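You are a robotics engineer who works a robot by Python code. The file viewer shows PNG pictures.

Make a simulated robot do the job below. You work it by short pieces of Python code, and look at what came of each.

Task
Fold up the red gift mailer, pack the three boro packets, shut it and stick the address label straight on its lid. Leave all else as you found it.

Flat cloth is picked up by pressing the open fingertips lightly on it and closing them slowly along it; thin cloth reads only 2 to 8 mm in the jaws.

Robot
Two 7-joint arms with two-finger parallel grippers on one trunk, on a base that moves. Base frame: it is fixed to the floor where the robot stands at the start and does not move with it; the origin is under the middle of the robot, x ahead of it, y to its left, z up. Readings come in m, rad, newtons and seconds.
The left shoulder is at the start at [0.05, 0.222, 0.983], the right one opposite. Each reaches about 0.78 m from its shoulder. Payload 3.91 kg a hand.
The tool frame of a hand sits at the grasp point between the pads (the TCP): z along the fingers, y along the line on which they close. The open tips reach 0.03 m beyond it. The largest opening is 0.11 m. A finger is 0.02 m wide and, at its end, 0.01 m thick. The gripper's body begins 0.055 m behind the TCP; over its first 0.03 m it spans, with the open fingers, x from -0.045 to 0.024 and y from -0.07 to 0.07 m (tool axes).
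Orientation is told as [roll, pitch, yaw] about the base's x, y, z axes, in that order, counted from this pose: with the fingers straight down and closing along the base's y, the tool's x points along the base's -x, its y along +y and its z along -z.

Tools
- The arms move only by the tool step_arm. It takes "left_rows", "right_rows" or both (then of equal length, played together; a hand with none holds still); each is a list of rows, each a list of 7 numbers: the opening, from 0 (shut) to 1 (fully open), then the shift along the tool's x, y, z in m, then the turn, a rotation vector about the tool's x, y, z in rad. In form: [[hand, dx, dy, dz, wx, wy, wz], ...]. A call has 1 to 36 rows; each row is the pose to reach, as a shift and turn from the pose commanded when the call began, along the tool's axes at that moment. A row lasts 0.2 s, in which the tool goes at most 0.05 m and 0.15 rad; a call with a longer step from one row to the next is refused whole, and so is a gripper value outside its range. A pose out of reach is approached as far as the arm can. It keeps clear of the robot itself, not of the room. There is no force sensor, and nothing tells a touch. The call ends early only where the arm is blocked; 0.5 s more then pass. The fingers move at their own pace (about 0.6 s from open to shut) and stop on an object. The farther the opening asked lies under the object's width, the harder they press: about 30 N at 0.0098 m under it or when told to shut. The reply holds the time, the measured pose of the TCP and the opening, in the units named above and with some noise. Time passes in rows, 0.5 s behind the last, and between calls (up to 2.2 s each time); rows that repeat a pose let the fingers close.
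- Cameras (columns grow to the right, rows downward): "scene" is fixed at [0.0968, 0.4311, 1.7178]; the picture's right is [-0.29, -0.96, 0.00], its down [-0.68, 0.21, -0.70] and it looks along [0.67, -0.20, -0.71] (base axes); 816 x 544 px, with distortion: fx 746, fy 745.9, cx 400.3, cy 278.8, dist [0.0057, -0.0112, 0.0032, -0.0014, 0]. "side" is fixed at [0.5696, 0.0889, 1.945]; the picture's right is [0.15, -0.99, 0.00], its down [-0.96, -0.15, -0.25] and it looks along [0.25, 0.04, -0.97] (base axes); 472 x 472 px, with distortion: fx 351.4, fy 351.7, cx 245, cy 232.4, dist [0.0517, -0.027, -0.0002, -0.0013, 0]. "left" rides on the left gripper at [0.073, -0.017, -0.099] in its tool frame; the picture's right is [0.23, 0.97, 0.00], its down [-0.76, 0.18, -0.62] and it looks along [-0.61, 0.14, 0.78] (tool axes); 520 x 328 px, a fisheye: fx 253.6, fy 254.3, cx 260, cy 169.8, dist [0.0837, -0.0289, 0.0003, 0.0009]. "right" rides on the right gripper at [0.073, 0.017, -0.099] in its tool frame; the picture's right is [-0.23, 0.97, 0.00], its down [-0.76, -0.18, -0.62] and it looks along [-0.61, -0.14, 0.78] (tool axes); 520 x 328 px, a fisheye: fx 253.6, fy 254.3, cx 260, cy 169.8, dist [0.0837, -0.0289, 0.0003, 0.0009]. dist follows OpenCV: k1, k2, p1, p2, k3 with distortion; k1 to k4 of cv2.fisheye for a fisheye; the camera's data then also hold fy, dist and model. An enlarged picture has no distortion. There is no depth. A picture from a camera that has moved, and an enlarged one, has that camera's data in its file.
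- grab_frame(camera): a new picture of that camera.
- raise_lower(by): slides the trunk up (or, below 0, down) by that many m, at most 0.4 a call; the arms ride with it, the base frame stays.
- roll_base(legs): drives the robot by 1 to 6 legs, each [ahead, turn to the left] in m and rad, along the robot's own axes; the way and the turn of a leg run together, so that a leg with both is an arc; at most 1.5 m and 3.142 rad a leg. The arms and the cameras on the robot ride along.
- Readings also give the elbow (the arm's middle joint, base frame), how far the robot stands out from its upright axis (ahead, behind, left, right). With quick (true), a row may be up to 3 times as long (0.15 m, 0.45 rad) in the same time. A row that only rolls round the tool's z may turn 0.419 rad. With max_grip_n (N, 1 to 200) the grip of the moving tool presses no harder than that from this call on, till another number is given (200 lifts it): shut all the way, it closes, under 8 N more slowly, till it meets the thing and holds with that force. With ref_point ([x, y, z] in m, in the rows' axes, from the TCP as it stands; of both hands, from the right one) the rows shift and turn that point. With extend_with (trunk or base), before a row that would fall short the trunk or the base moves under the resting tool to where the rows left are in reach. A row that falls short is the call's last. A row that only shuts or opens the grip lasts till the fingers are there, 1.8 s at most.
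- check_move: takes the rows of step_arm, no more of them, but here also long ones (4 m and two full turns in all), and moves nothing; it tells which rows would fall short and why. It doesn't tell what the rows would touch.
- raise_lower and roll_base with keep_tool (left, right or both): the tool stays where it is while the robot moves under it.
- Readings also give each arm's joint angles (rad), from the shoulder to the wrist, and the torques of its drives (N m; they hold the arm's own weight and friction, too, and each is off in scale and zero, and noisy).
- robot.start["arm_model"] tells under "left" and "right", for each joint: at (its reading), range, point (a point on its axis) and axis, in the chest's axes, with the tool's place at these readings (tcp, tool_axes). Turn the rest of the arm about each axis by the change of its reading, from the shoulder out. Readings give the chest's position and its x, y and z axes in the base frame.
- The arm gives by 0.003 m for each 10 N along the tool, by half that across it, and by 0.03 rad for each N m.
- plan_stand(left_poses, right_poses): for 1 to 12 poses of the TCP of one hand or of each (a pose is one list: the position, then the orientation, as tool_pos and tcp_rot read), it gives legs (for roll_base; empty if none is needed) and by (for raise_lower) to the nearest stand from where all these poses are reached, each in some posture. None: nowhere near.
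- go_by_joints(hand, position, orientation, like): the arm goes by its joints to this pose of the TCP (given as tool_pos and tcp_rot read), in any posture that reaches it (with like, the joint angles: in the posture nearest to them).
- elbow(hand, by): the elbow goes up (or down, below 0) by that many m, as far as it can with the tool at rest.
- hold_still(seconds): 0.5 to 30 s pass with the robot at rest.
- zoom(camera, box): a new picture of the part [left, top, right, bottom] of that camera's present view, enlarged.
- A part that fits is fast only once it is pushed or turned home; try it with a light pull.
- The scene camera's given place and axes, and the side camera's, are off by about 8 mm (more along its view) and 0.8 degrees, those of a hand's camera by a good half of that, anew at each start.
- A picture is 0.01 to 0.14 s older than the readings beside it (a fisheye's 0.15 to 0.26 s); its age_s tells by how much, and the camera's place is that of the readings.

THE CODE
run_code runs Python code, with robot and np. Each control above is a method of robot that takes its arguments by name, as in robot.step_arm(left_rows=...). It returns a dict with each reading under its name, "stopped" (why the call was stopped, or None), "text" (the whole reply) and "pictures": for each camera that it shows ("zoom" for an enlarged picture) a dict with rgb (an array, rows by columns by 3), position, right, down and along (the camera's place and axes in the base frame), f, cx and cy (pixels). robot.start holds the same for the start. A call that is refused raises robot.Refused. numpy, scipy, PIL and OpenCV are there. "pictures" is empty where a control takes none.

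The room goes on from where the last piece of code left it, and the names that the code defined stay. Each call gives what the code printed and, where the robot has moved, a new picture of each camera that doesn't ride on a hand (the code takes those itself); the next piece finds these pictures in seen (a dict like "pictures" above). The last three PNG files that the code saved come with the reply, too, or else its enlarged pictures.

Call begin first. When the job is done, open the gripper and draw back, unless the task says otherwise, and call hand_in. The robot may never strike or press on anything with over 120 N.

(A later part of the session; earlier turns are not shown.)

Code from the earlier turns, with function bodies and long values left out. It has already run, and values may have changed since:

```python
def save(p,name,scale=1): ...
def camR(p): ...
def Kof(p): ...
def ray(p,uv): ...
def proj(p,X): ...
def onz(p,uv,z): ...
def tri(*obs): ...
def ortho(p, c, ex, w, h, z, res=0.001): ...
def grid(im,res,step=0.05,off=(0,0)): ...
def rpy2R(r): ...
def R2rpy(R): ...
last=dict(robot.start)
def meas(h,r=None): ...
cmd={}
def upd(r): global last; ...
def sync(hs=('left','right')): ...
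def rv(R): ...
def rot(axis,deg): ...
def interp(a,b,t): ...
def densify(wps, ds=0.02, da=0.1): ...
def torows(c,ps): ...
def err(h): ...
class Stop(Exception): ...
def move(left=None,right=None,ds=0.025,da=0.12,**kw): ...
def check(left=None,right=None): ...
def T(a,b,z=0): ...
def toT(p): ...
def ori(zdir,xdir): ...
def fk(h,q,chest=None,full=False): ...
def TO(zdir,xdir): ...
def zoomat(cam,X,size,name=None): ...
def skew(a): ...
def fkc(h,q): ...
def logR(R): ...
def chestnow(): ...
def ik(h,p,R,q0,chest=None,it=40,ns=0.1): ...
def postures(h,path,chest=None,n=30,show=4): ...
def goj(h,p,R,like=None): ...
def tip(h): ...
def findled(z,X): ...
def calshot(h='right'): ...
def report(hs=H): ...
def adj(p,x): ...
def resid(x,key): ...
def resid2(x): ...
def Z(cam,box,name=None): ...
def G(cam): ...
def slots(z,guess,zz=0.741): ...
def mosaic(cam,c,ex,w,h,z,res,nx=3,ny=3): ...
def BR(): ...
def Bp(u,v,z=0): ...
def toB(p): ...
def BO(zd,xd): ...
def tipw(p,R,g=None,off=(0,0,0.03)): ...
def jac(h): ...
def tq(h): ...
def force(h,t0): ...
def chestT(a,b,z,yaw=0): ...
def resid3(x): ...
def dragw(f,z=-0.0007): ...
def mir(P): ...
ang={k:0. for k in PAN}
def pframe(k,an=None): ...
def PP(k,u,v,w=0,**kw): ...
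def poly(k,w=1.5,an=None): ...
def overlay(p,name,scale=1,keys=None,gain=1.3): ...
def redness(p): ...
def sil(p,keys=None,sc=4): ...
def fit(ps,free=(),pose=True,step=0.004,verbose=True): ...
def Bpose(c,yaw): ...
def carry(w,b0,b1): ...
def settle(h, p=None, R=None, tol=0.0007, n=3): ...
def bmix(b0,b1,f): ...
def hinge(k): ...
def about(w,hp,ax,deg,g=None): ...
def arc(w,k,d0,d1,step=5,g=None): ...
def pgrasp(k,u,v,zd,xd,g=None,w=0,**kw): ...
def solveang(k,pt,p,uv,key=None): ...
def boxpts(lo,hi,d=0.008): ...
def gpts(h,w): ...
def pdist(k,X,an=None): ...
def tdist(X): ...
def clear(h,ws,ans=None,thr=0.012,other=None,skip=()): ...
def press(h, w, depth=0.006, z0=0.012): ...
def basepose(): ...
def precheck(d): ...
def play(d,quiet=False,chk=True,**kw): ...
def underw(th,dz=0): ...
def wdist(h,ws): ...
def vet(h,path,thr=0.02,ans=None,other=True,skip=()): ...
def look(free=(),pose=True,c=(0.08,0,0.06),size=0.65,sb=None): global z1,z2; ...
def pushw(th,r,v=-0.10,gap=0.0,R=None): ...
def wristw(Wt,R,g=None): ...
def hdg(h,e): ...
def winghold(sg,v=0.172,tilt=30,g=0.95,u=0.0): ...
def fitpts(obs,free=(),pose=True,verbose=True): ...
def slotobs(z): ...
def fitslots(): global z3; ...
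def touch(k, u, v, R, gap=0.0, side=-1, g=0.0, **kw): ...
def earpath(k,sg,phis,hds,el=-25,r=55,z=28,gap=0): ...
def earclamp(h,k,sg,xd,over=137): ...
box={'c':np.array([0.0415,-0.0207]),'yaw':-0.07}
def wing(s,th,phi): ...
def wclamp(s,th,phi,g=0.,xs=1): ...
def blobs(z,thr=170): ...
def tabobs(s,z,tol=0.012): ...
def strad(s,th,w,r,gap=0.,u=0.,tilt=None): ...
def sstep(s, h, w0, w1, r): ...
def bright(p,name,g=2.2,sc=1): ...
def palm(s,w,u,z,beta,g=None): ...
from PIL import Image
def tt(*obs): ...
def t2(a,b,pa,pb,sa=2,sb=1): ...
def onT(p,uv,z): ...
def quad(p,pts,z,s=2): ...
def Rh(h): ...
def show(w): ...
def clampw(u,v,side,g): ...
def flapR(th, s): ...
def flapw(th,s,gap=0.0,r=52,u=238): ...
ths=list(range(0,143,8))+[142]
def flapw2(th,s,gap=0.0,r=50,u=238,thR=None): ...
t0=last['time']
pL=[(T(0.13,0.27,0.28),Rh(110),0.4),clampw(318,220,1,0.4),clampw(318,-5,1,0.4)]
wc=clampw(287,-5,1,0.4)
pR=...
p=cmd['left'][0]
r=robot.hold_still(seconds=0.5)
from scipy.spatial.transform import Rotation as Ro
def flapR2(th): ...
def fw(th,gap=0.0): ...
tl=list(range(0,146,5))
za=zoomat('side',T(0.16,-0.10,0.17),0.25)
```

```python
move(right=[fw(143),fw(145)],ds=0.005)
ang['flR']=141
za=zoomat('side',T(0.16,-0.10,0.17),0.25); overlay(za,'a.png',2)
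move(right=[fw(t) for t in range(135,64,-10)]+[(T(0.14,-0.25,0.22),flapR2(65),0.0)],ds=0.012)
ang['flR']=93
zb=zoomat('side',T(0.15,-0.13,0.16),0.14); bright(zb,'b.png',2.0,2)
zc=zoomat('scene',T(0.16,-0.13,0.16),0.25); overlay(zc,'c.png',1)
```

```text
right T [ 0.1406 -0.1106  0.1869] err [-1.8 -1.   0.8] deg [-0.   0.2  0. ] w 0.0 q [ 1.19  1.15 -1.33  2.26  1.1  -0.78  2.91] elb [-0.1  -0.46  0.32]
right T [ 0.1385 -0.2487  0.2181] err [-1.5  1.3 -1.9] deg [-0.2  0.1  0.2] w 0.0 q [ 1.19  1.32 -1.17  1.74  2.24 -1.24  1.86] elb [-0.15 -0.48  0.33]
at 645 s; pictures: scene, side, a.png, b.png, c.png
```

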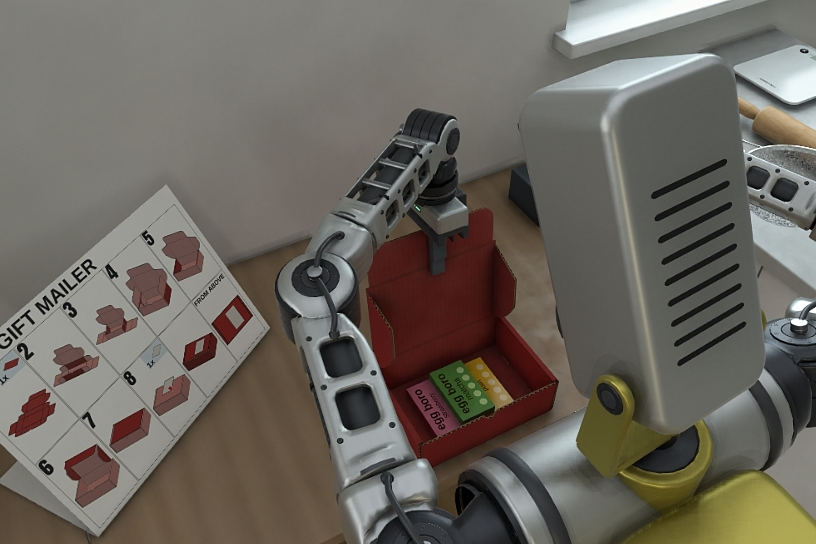

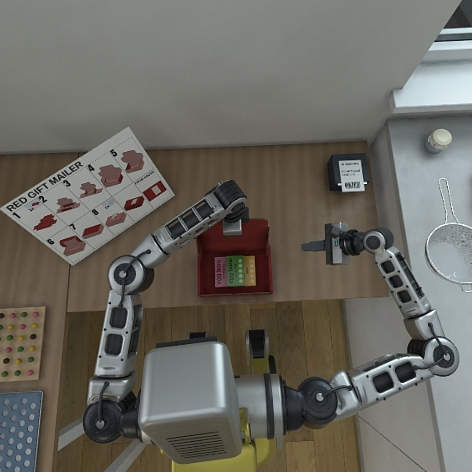

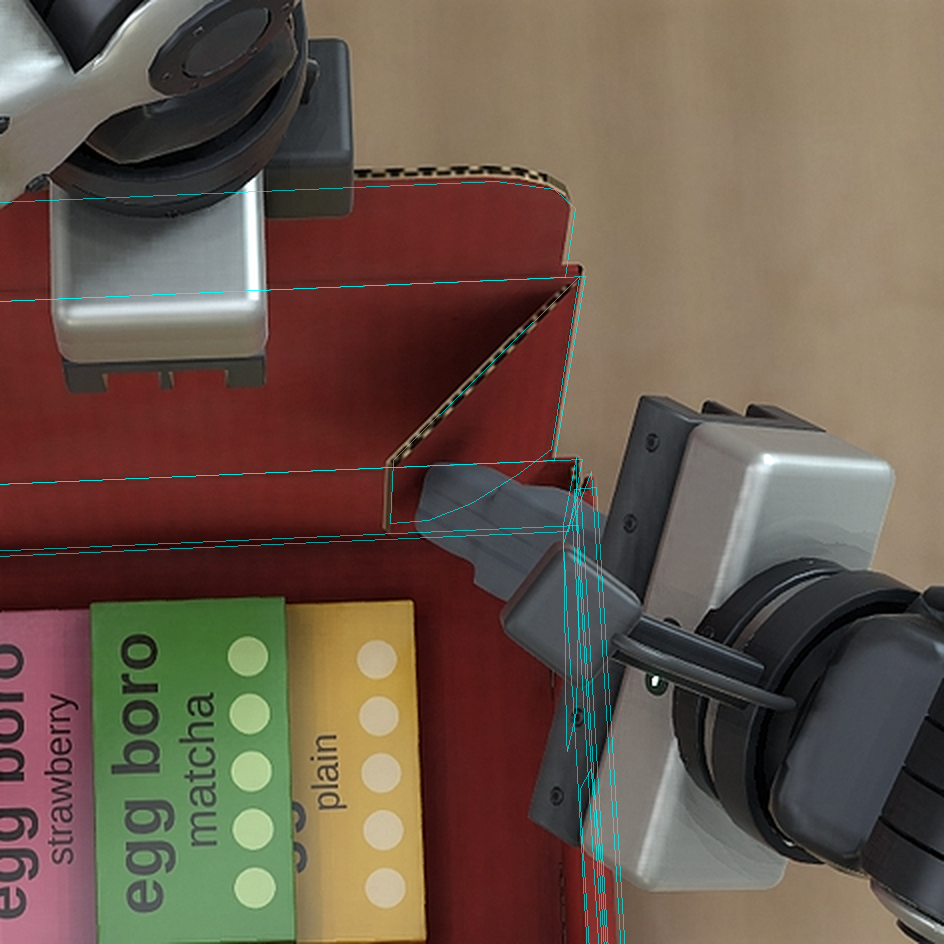

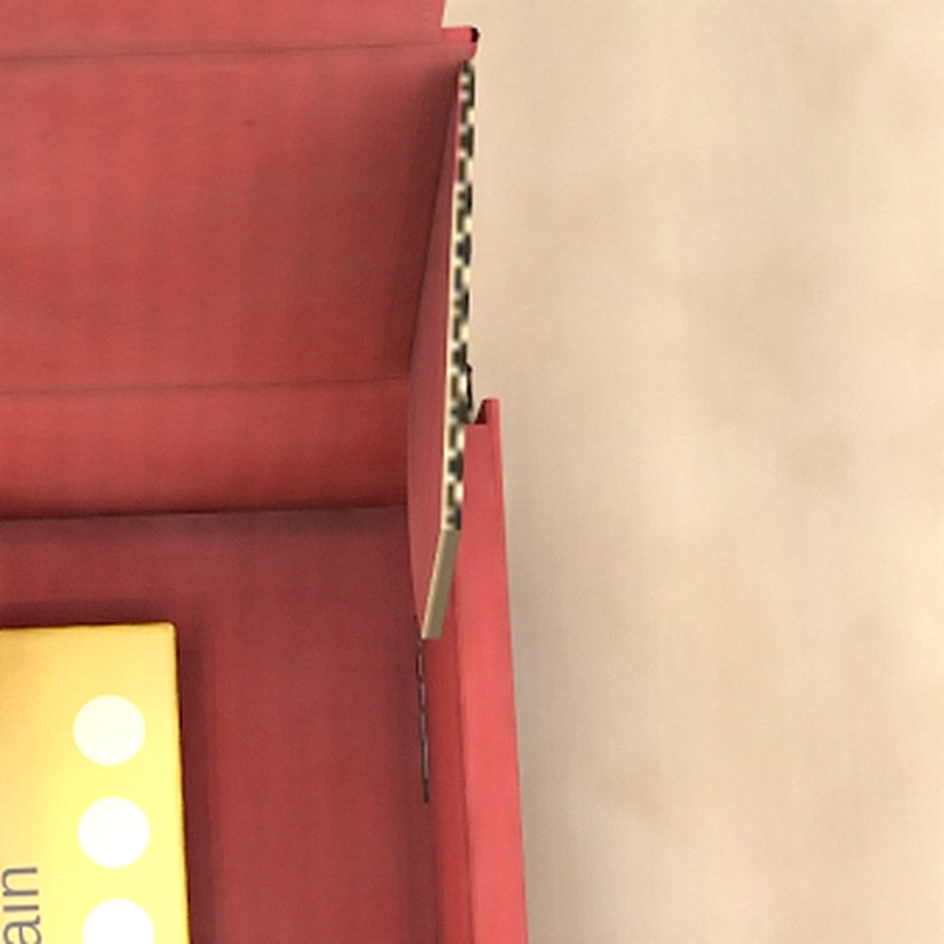

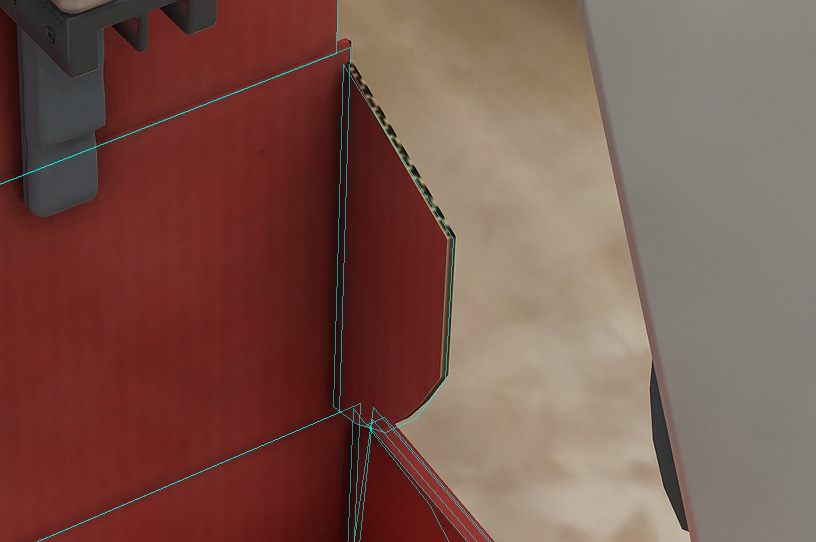

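```python
for a,b in [((451,529),(451,237)),((431,637),(444,376)),((467,64),(350,65)),((474,33),(349,42))]:
    X,e=tri((zb,(a[0]/2,a[1]/2)),(zc,b)); print(toB(X)*1000,e)
for uv in [(456,700),(466,940),(510,700),(525,940)]:
    print(uv,toB(np.ravel(onz(zb,(uv[0]/2,uv[1]/2),0.740+0.0765)))*1000)
```

```text
[  32.7404 -101.4303  201.3551] [0.0002, 0.0002]
[  27.0605 -101.6143  146.7843] [0.0002, 0.0002]
[  96.7628 -106.8718  215.6046] [0.0001, 0.0001]
[  99.4269 -107.5811  222.5012] [0.0001, 0.0001]
(456, 700) [  29.179  -110.1284   76.5   ]
(466, 940) [  -8.9815 -109.406    76.5   ]
(510, 700) [  28.8033 -118.6761   76.5   ]
(525, 940) [  -9.3888 -118.6689   76.5   ]
at 645 s; pictures: none, as the robot has not moved
```

```python
ang['flR']=95; ang['flL']=93; box['c']=np.array([0.1015,-0.0214])
wc=clampw(287,-5,1,0.4)
move(left=[(cmd['left'][0],wc[1],0.4)]*2)
move(left=[clampw(318,-5,1,0.4),clampw(318,220,1,0.4),(T(0.16,0.27,0.27),Rh(150),0.0)],right=[(T(0.12,-0.30,0.24),TO(hdg(80,-65),(0,1,1)),0.0),(T(0.10,-0.32,0.27),Rh(130),0.4),(T(0.10,-0.32,0.28),Rh(200),0.4)])
look(pose=False,c=(0.14,-0.02,0.15),size=0.42)
zb=zoomat('side',T(0.15,0.09,0.16),0.14); bright(zb,'a.png',2.0,2)
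```

```text
left T [ 0.2026 -0.0257  0.2416] err [-0.1  1.3  2.1] deg [ 0.1 -0.  -0.4] w 0.0438 q [ 1.69 -0.07 -1.52  0.93  1.73 -1.74 -0.55] elb [0.05 0.21 0.4 ]
left T [0.1595 0.2707 0.2721] err [-0.5  0.7  2.1] deg [ 0.  -0.1 -0.2] w 0.0003 q [ 1.75  0.9  -1.49  1.73  1.72 -1.77  0.33] elb [-0.04  0.47  0.4 ]
right T [ 0.1009 -0.3196  0.2802] err [0.9 0.4 0.2] deg [0.2 0.3 0.2] w 0.0441 q [ 1.52  1.23 -1.15  1.88  1.68 -1.93  0.31] elb [-0.12 -0.47  0.37]
at 651 s; pictures: scene, side, b.png, c.png, a.png
```

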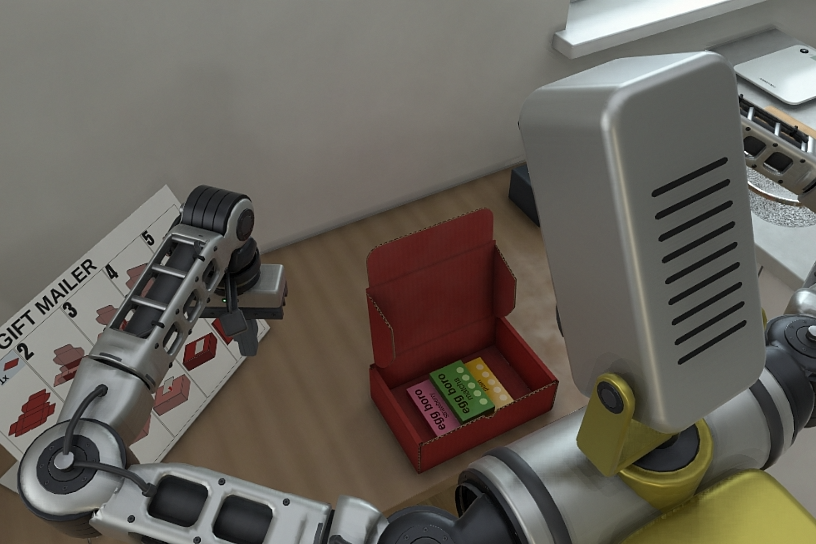

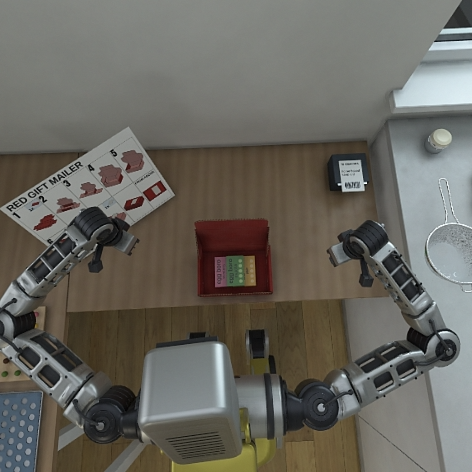

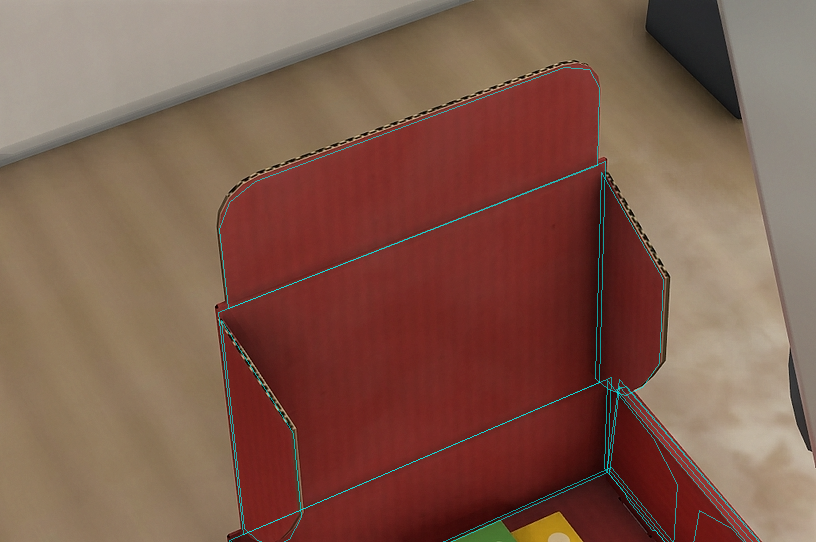

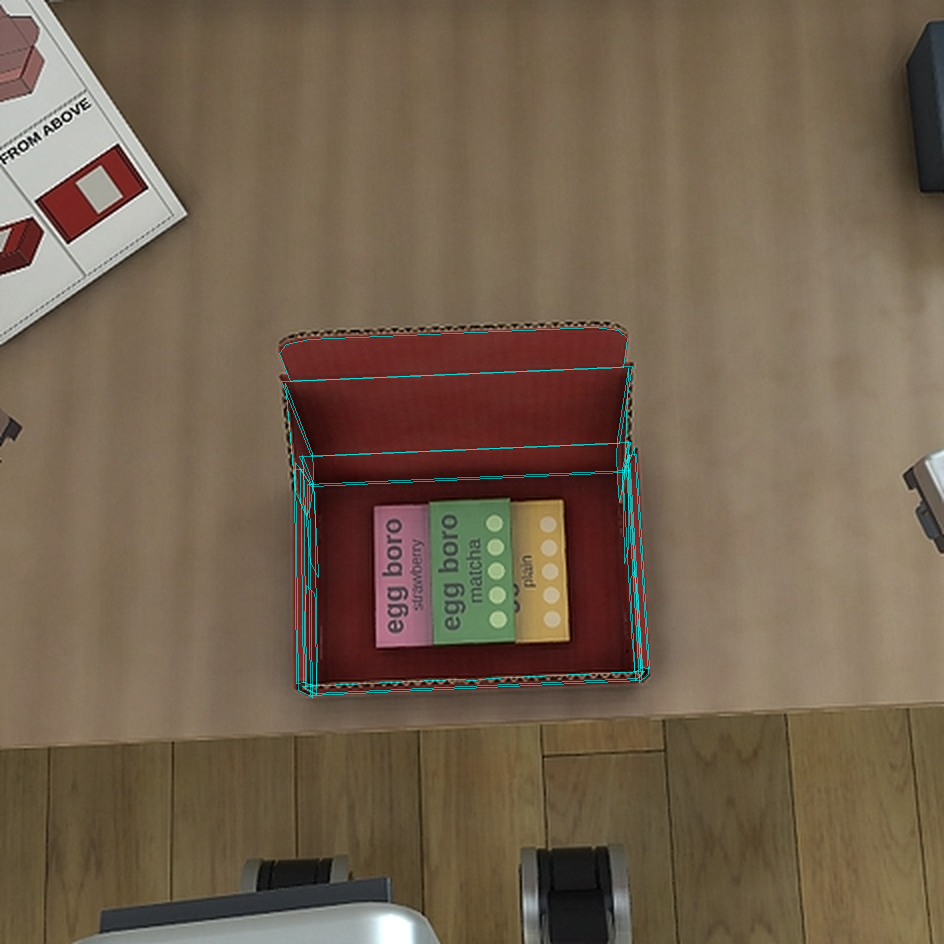

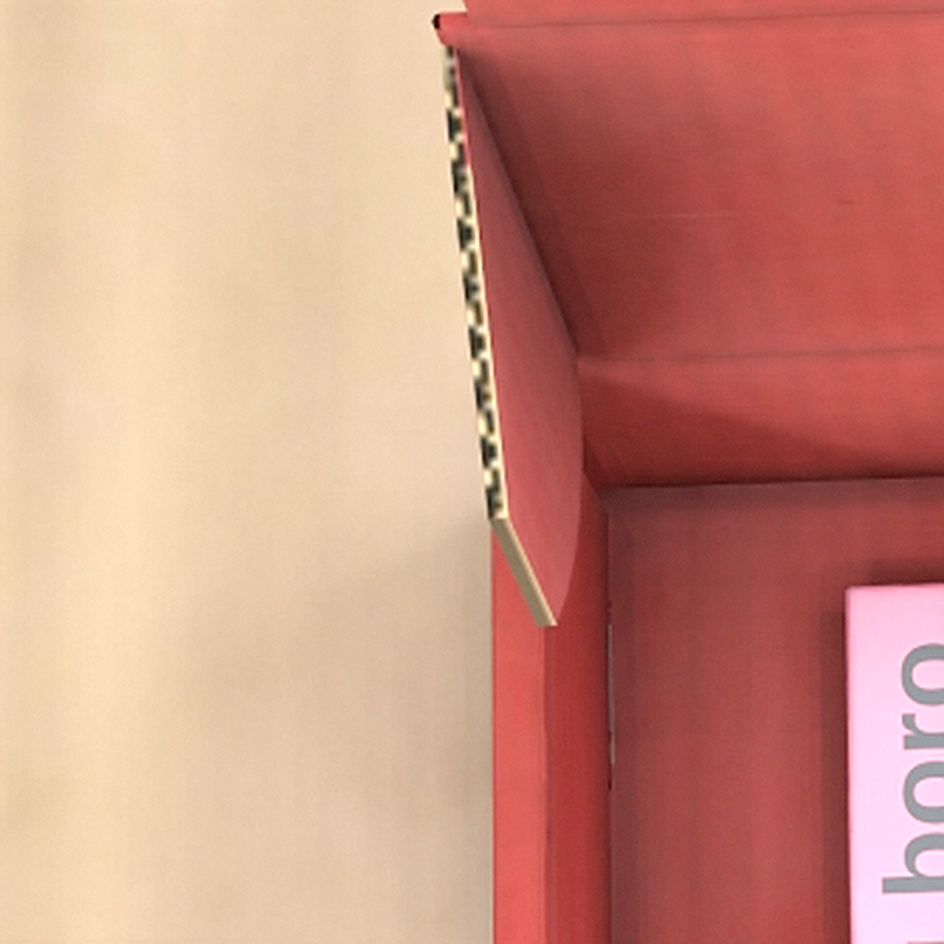

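```python
for uv,z in [((499,516),0.2013),((546,625),0.1468),((450,48),0.2156),((436,19),0.2225),((545,800),0.0765),((493,800),0.0765)]:
    print(uv,toB(np.ravel(onz(zb,(uv[0]/2,uv[1]/2),0.740+z)))*1000)
box['c']=np.array([0.1020,-0.0212]); box['yaw']=-0.008
Rs=TO(hdg(-108,-42),(1,0,0.3))
def stopw(gap): return touch('back',136,72,Rs,gap,-1,0.0)
show(stopw(0))
pS=[(T(0.17,0.24,0.22),TO(hdg(-90,-70),(0,-1,0)),0.0),(T(0.235,0.19,0.17),Rs,0.0),stopw(0.02),stopw(0.002)]
pS=[(T(0.15,0.25,0.25),Rh(-150),0.0)]+pS
print(vet('left',pS,0.03))
```

```text
(499, 516) [ 33.6988 102.1697 201.3   ]
(546, 625) [ 27.7012 102.3749 146.8   ]
(450, 48) [ 98.0486 106.4799 215.6   ]
(436, 19) [100.5058 107.4723 222.5   ]
(545, 800) [ 12.6442 111.3891  76.5   ]
(493, 800) [ 13.0008 119.5009  76.5   ]
T [0.204  0.072  0.0796] z [-0.2296 -0.7068 -0.6691] x [ 0.9474 -0.3198  0.0126] 0.0
wrist dist 0.396..0.532 33 | left body/lid -1mm@32; body/flL -1mm@32; fing+/back 1mm@32; fing+/lid 3mm@32; fing-/back 4mm@32; fing-/lid 7mm@32; fing+/flL 9mm@32; fing-/flL 11mm@32; fing-/ebL 15mm@32; fing+/ebL 21mm@32; fing-/outL 22mm@32; fing-/spL 24mm@32; fing-/inL 24mm@32; fing+/spL 25mm@32; fing+/inL 25mm@32; fing+/outL 25mm@32
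  reach ok
True
at 651 s; pictures: scene, side
```

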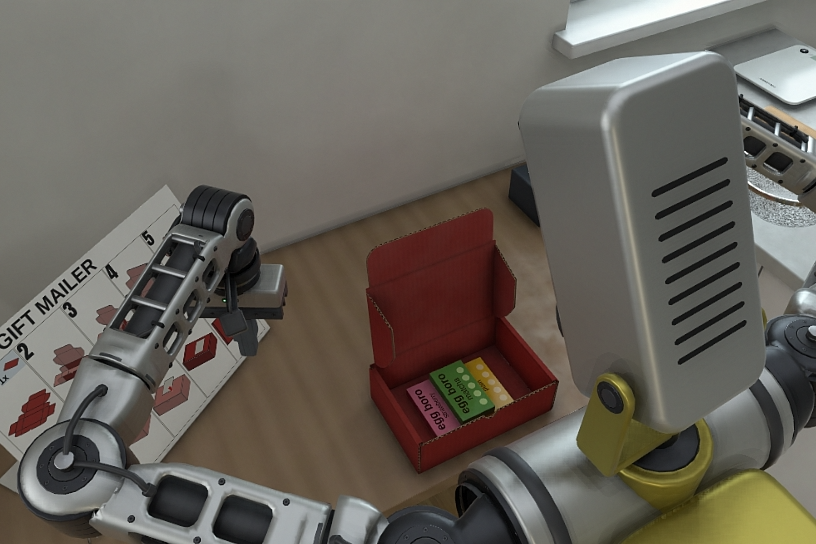

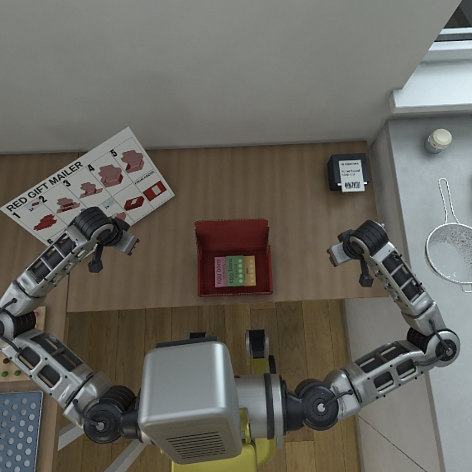

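```python
ang['flL']=94
Rs=TO(hdg(-110,-30),(0,0,1))
def stopw(gap): return touch('back',137,68,Rs,gap,-1,0.0)
show(stopw(0))
pS=[(T(0.15,0.25,0.25),Rh(-130),0.0),(T(0.17,0.22,0.20),TO(hdg(-95,-60),(0,-1,0)),0.0),(T(0.225,0.15,0.13),Rs,0.0),stopw(0.02),stopw(0.002)]
print(vet('left',pS,0.03))
def tuckw(th,g,d=24,v=0): return pgrasp('tuck',298+d,v,(-1,0,0),(0,-1,0),g,tuck=th)
pT=[clampw(322,-240,-1,0.4),tuckw(0,0.4)]
tl=list(range(0,106,7))
print(vet('right',pT+[tuckw(t,0) for t in tl],0.0))
print(clear('right',[tuckw(t,0.03) for t in tl],[{'tuck':t} for t in tl],0.03,other=stopw(0)))
show(tuckw(105,0))
```

```text
T [0.2054 0.0712 0.0755] z [-0.2962 -0.8138 -0.5   ] x [-0.171  -0.4698  0.866 ] 0.0
wrist dist 0.396..0.555 26 | left fing+/back 1mm@25; fing+/lid 3mm@25; fing+/flL 7mm@25; fing-/back 10mm@25; fing-/lid 11mm@25; fing+/ebL 12mm@25; fing+/outL 19mm@25; fing+/inL 21mm@25; fing+/spL 21mm@25; fing-/flL 22mm@25; cam/lid 24mm@25; cam/flL 24mm@25; body/flL 26mm@25; body/lid 26mm@25; fing-/ebL 27mm@25; cam/tuck 29mm@25
  reach ok
True
wrist dist 0.280..0.508 35 | right fing+/tuck -1mm@19; fing-/tuck -1mm@19
  reach ok
True
right fing-/tuck 0mm@5; fing+/tuck 0mm@7; fing+/lid 19mm@15; fing-/lid 22mm@15
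None
T [ 0.1477 -0.0212  0.2134] z [ 0.9877 -0.0001  0.1564] x [-0.0001 -1.      0.    ] 0
at 651 s; pictures: scene, side
```

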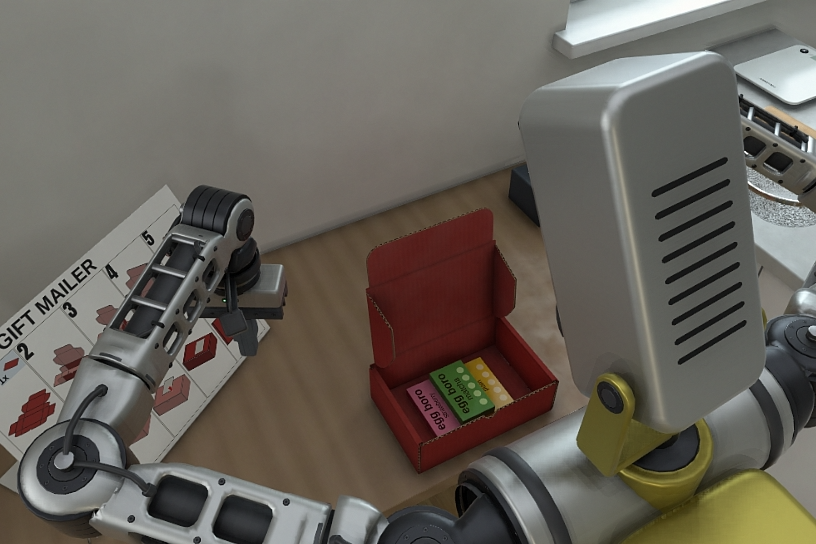

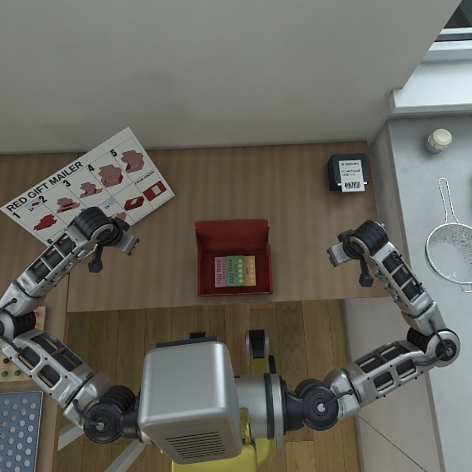

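```python
move(left=pS[:4])
move(left=[stopw(0.003)],ds=0.008); settle('left',stopw(0.001)[0])
move(right=pT); settle('right',pT[-1][0])
look(pose=False,c=(0.16,0.0,0.16),size=0.5)
gl=G('left'); gr=G('right')
Image.fromarray(np.hstack([gl['rgb'],gr['rgb']])).resize((1560,492),Image.LANCZOS).save('h.png')
```

```text
left T [0.2236 0.0722 0.0749] err [-1.7  1.   1.3] deg [-0.1 -0.1 -0.1] w 0.0003 q [ 1.14  0.36 -1.38  0.82  2.33 -1.35  1.41] elb [0.02 0.33 0.25]
left T [0.2082 0.0734 0.0773] err [-0.1  2.2  2. ] deg [ 0.  -0.1  0. ] w 0.0003 q [ 1.12  0.43 -1.38  0.97  2.32 -1.29  1.46] elb [0.02 0.35 0.24]
right T [ 0.2039 -0.0219  0.2763] err [-2.8 -0.7  0.7] deg [0.1 0.  0.2] w 0.0441 q [ 1.73  0.23 -1.47  1.2   1.76 -1.81 -0.57] elb [ 0.05 -0.24  0.41]
at 666 s; pictures: scene, side, b.png, c.png, h.png
```

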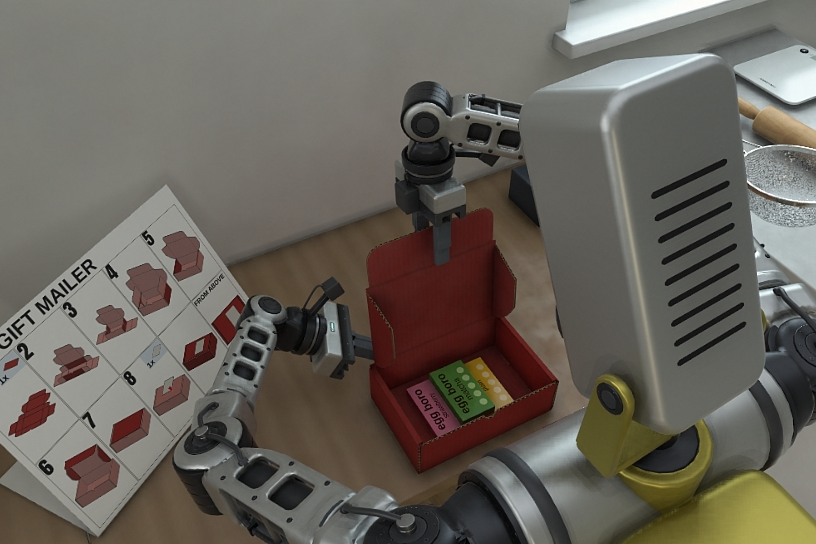

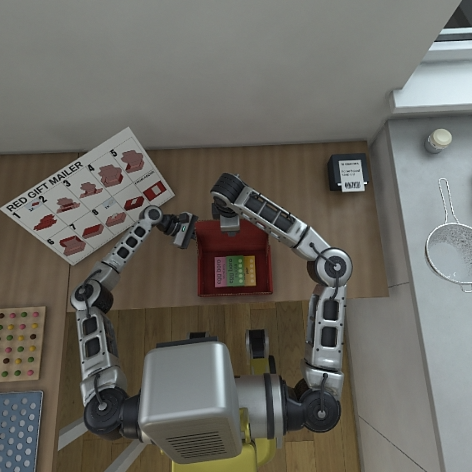

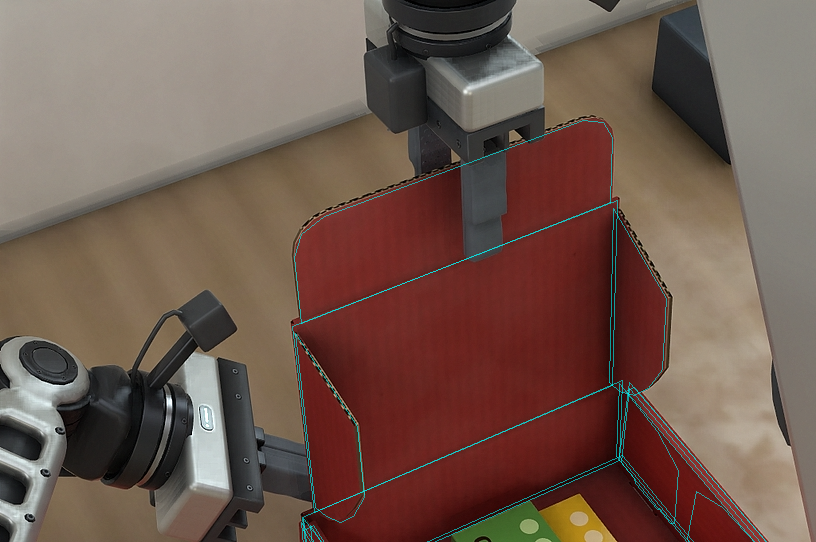

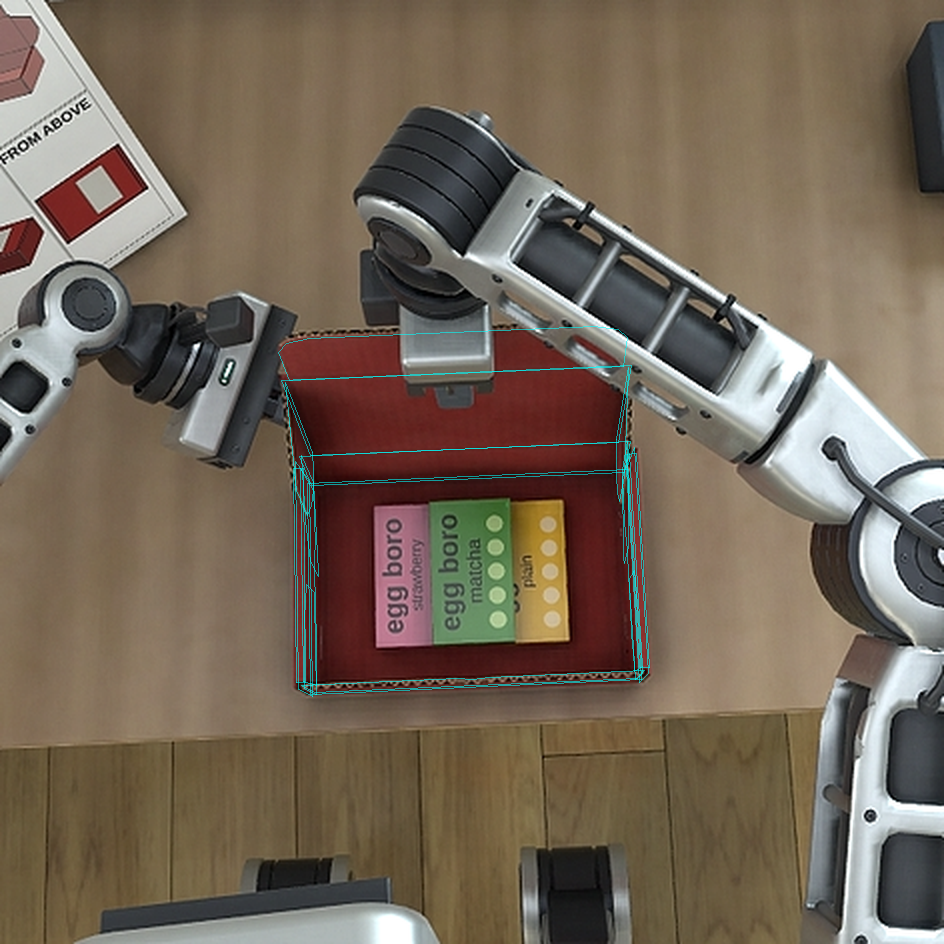

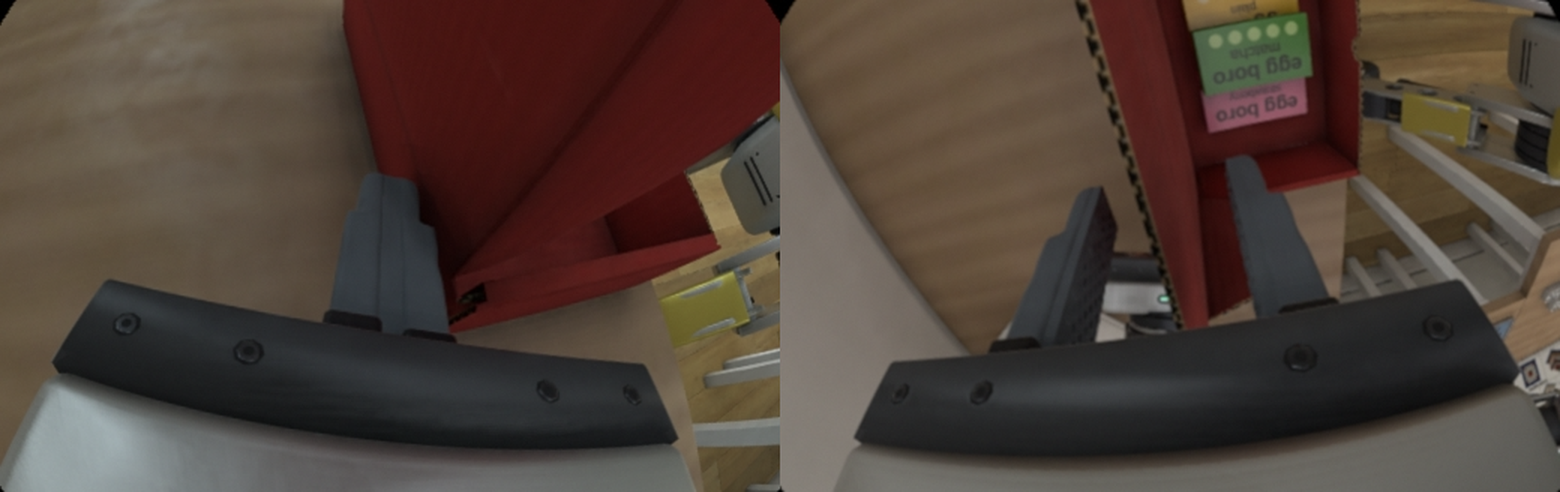

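```python
p=cmd['right'][0]; R0=pT[-1][1]
move(right=[(p,R0,0.1),(p,R0,0.0)],max_grip_n=200)
r=robot.hold_still(seconds=0.4); upd(r); print(r['right_width'])
def tk(t,g=0.0):
    w=tuckw(t,g); return (w[0]+np.array([0,0,0.0005]),w[1],g)
move(right=[tk(t) for t in range(5,56,5)],da=0.07)
ang['tuck']=55
look(pose=False,c=(0.16,0.0,0.16),size=0.5)
```

```text
right T [ 0.2072 -0.0204  0.2753] err [-1.4  1.5 -0.4] deg [  5.3   4.3 101.2] w 0.0021 q [ 1.73  0.23 -1.47  1.19  1.75 -1.81 -0.58] elb [ 0.05 -0.24  0.41]
Traceback (most recent call last):
  File "code126", line 4, in <module>
    r=robot.hold_still(seconds=0.4); upd(r); print(r['right_width'])
Refused: 0.4 is not a number from 0.5 to 30
at 667 s; pictures: scene, side
```

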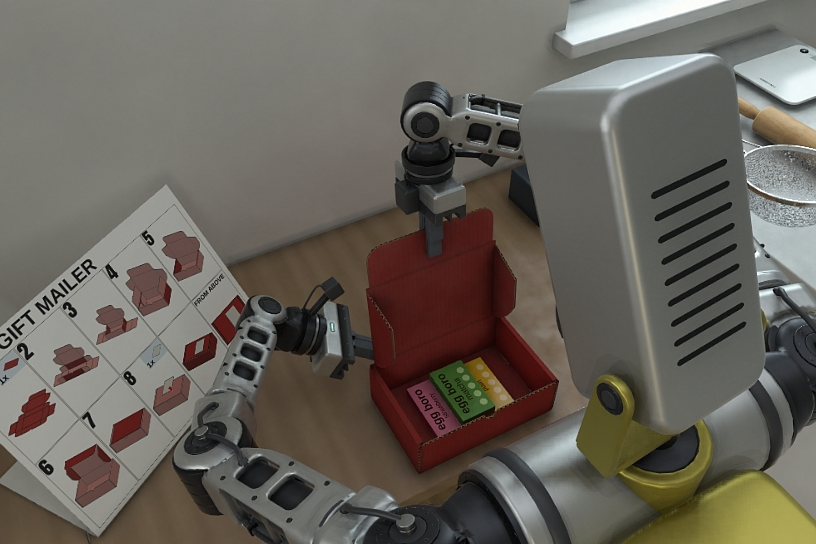

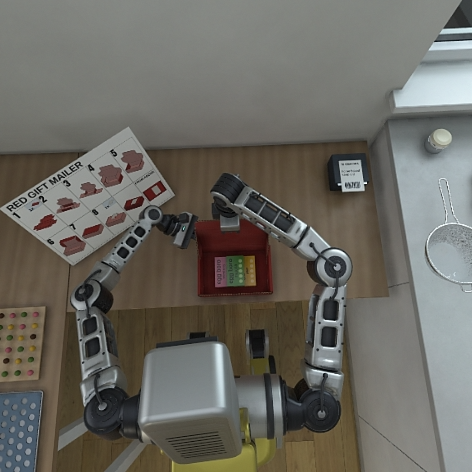

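```python
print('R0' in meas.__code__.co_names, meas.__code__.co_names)
R0=np.diag([-1.,1.,-1.])
r=robot.hold_still(seconds=0.5); upd(r); print(r['right_width'])
report('right') if report.__code__.co_argcount>=1 else report()
print(err('right'))
show((cmd['right'][0],cmd['right'][1],0))
```

```text
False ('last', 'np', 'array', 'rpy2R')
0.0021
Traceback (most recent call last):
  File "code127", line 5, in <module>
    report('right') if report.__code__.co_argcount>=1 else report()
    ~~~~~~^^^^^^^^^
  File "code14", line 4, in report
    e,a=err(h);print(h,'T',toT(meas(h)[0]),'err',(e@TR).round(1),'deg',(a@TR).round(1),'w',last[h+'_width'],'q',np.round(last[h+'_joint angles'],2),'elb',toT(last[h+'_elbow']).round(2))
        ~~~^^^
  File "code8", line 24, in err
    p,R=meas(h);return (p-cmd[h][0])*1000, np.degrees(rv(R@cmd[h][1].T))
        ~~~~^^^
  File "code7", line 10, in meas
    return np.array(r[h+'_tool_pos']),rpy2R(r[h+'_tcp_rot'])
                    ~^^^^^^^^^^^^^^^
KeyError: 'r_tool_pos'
at 668 s; pictures: scene, side
```

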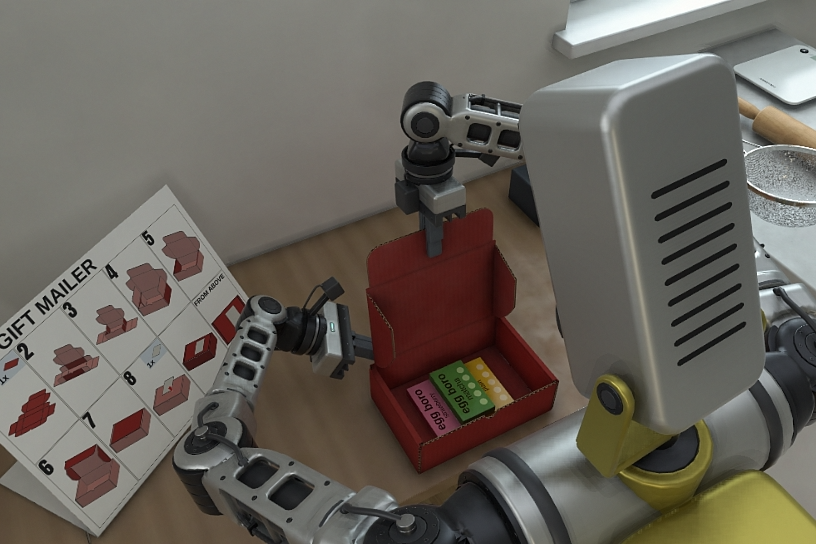

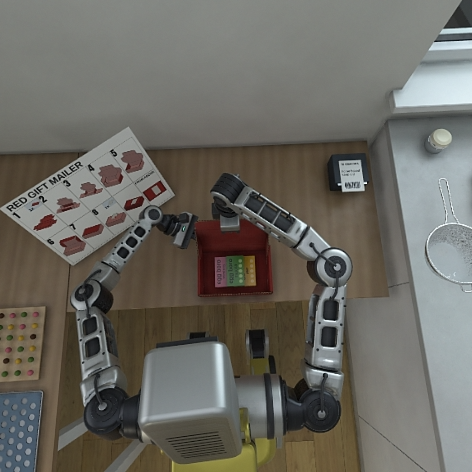

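```python
import types,dis
def globs(code):
    s={i.argval for i in dis.get_instructions(code) if i.opname in('LOAD_GLOBAL','LOAD_NAME')}
    for c in code.co_consts:
        if isinstance(c,types.CodeType): s|=globs(c)
    return s
used={}
for n,f in list(globals().items()):
    if isinstance(f,types.FunctionType) and f.__code__.co_filename.startswith('code'):
        try: k=int(f.__code__.co_filename[4:])
        except: continue
        if k<95:
            for g in globs(f.__code__): used.setdefault(g,[]).append(n)
mine='ps pc tt zl1 zl2 zk t2 LAB quad PK onT Rdn L Rr r Rh cp cy cg Rp Ry Rg gl gr Rb path pathR p z0 show wc clampw pR pL flapR flapw ths flapw2 za pl pr t0 Ro flapR2 fw tl zb zc X e a b uv z Rs stopw pS tuckw pT R0 tk f k v h th Image'.split()
print({m:used[m] for m in mine if m in used})
report(('left','right'))
```

```text
{'Rr': ['underw'], 'Rp': ['pushw'], 'zc': ['resid2'], 'R0': ['rpy2R', 'R2rpy', 'dragw'], 'Image': ['save', 'grid', 'overlay']}
left T [0.2066 0.0723 0.0763] err [-0.5  1.7  1.7] deg [-0.1 -0.1  0. ] w 0.0003 q [ 1.14  0.43 -1.42  0.97  2.35 -1.28  1.45] elb [0.02 0.35 0.25]
right T [ 0.2072 -0.0204  0.2753] err [-1.4  1.5 -0.4] deg [0.1 0.  0.2] w 0.0021 q [ 1.73  0.23 -1.47  1.19  1.75 -1.81 -0.58] elb [ 0.05 -0.24  0.41]
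at 668 s; pictures: none, as the robot has not moved
```

```python
def tk(t,g=0.0):
    w=tuckw(t,g); return (w[0]+np.array([0,0,0.0005]),w[1],g)
move(right=[tk(t) for t in range(5,56,5)],da=0.07)
ang['tuck']=55
look(pose=False,c=(0.16,0.0,0.16),size=0.5)
```

```text
right T [ 0.1583 -0.0187  0.259 ] err [-1.9  2.5  1.2] deg [-0.   0.2  0.4] w 0.0021 q [ 1.79  0.45 -1.69  2.17  0.88 -1.57  0.18] elb [ 0.03 -0.31  0.42]
at 672 s; pictures: scene, side, b.png, c.png
```

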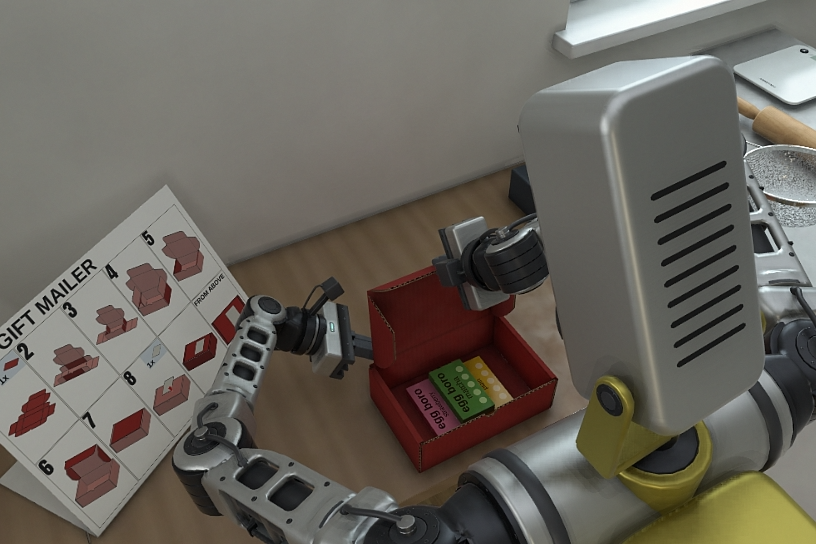

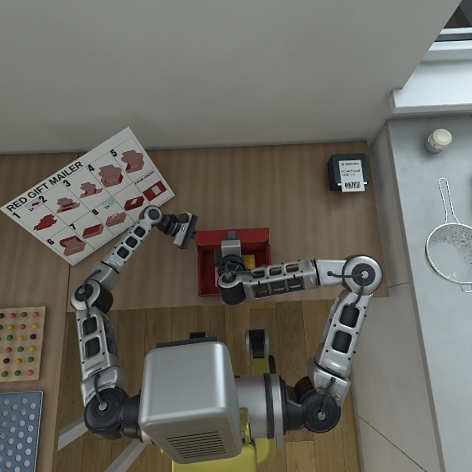

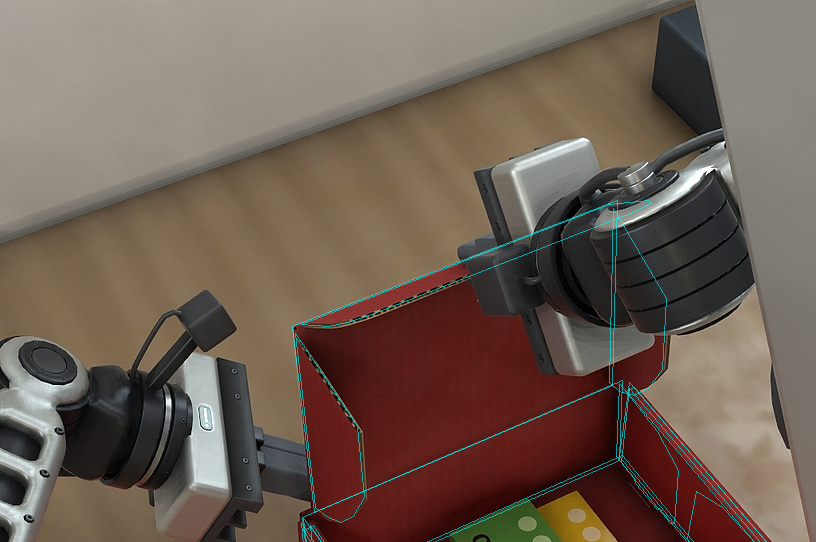

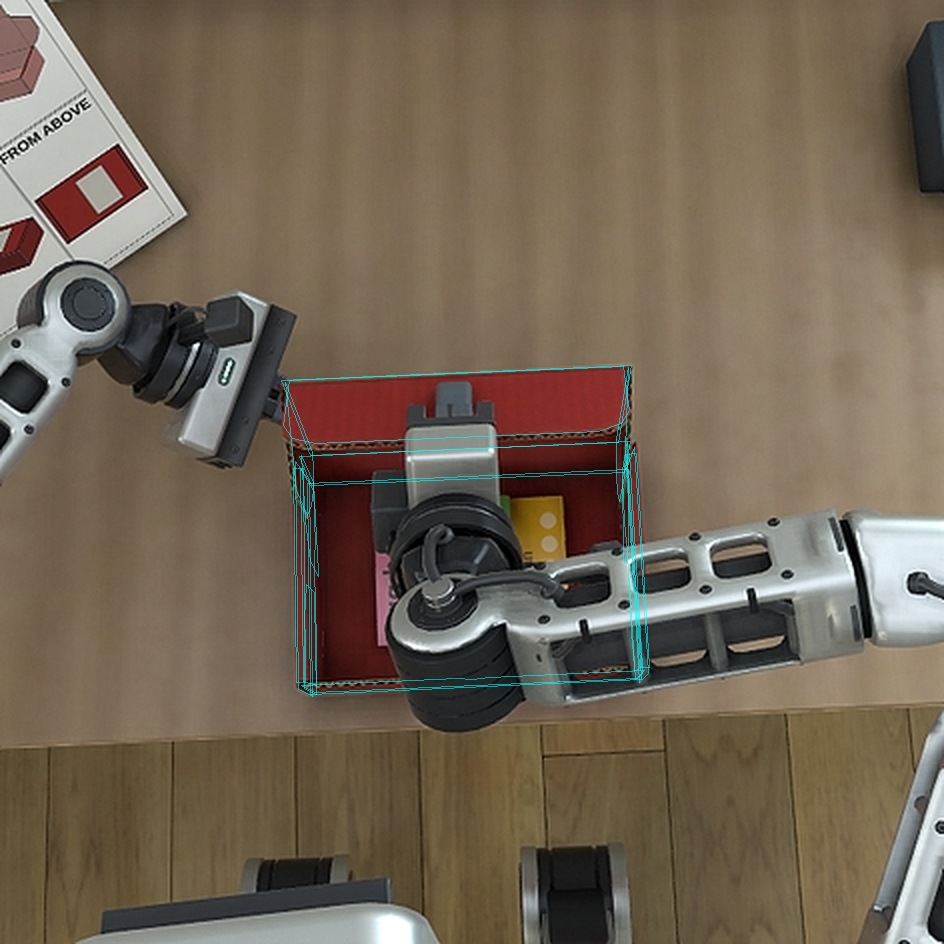

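```python
move(right=[tk(t) for t in list(range(60,101,5))+[104]],da=0.07)
ang['tuck']=104
zc=zoomat('scene',T(0.16,0.0,0.18),0.4); overlay(zc,'a.png',1)
move(right=[tk(t) for t in range(99,63,-5)],da=0.08)
ang['tuck']=64
w=tk(64,0.25)
move(right=[w,w])
look(pose=False,c=(0.16,0.0,0.16),size=0.5)
```

```text
right T [ 0.1467 -0.0205  0.215 ] err [-0.9  0.7  0.2] deg [ 0.1 -0.3  0.5] w 0.0021 q [ 1.43  0.29 -2.14  2.14 -0.44 -2.    0.4 ] elb [ 0.05 -0.27  0.32]
right T [ 0.1536 -0.0198  0.2514] err [-1.6  1.4  0.4] deg [-0.1 -0.3  0.2] w 0.0021 q [ 1.5   0.44 -1.55  2.25  0.5  -1.78  0.09] elb [ 0.04 -0.31  0.34]
right T [ 0.1542 -0.0198  0.2501] err [-1.   1.4 -0.9] deg [0.2 0.2 0.3] w 0.0275 q [ 1.5   0.45 -1.54  2.24  0.51 -1.77  0.09] elb [ 0.04 -0.31  0.34]
at 681 s; pictures: scene, side, a.png, b.png, c.png
```

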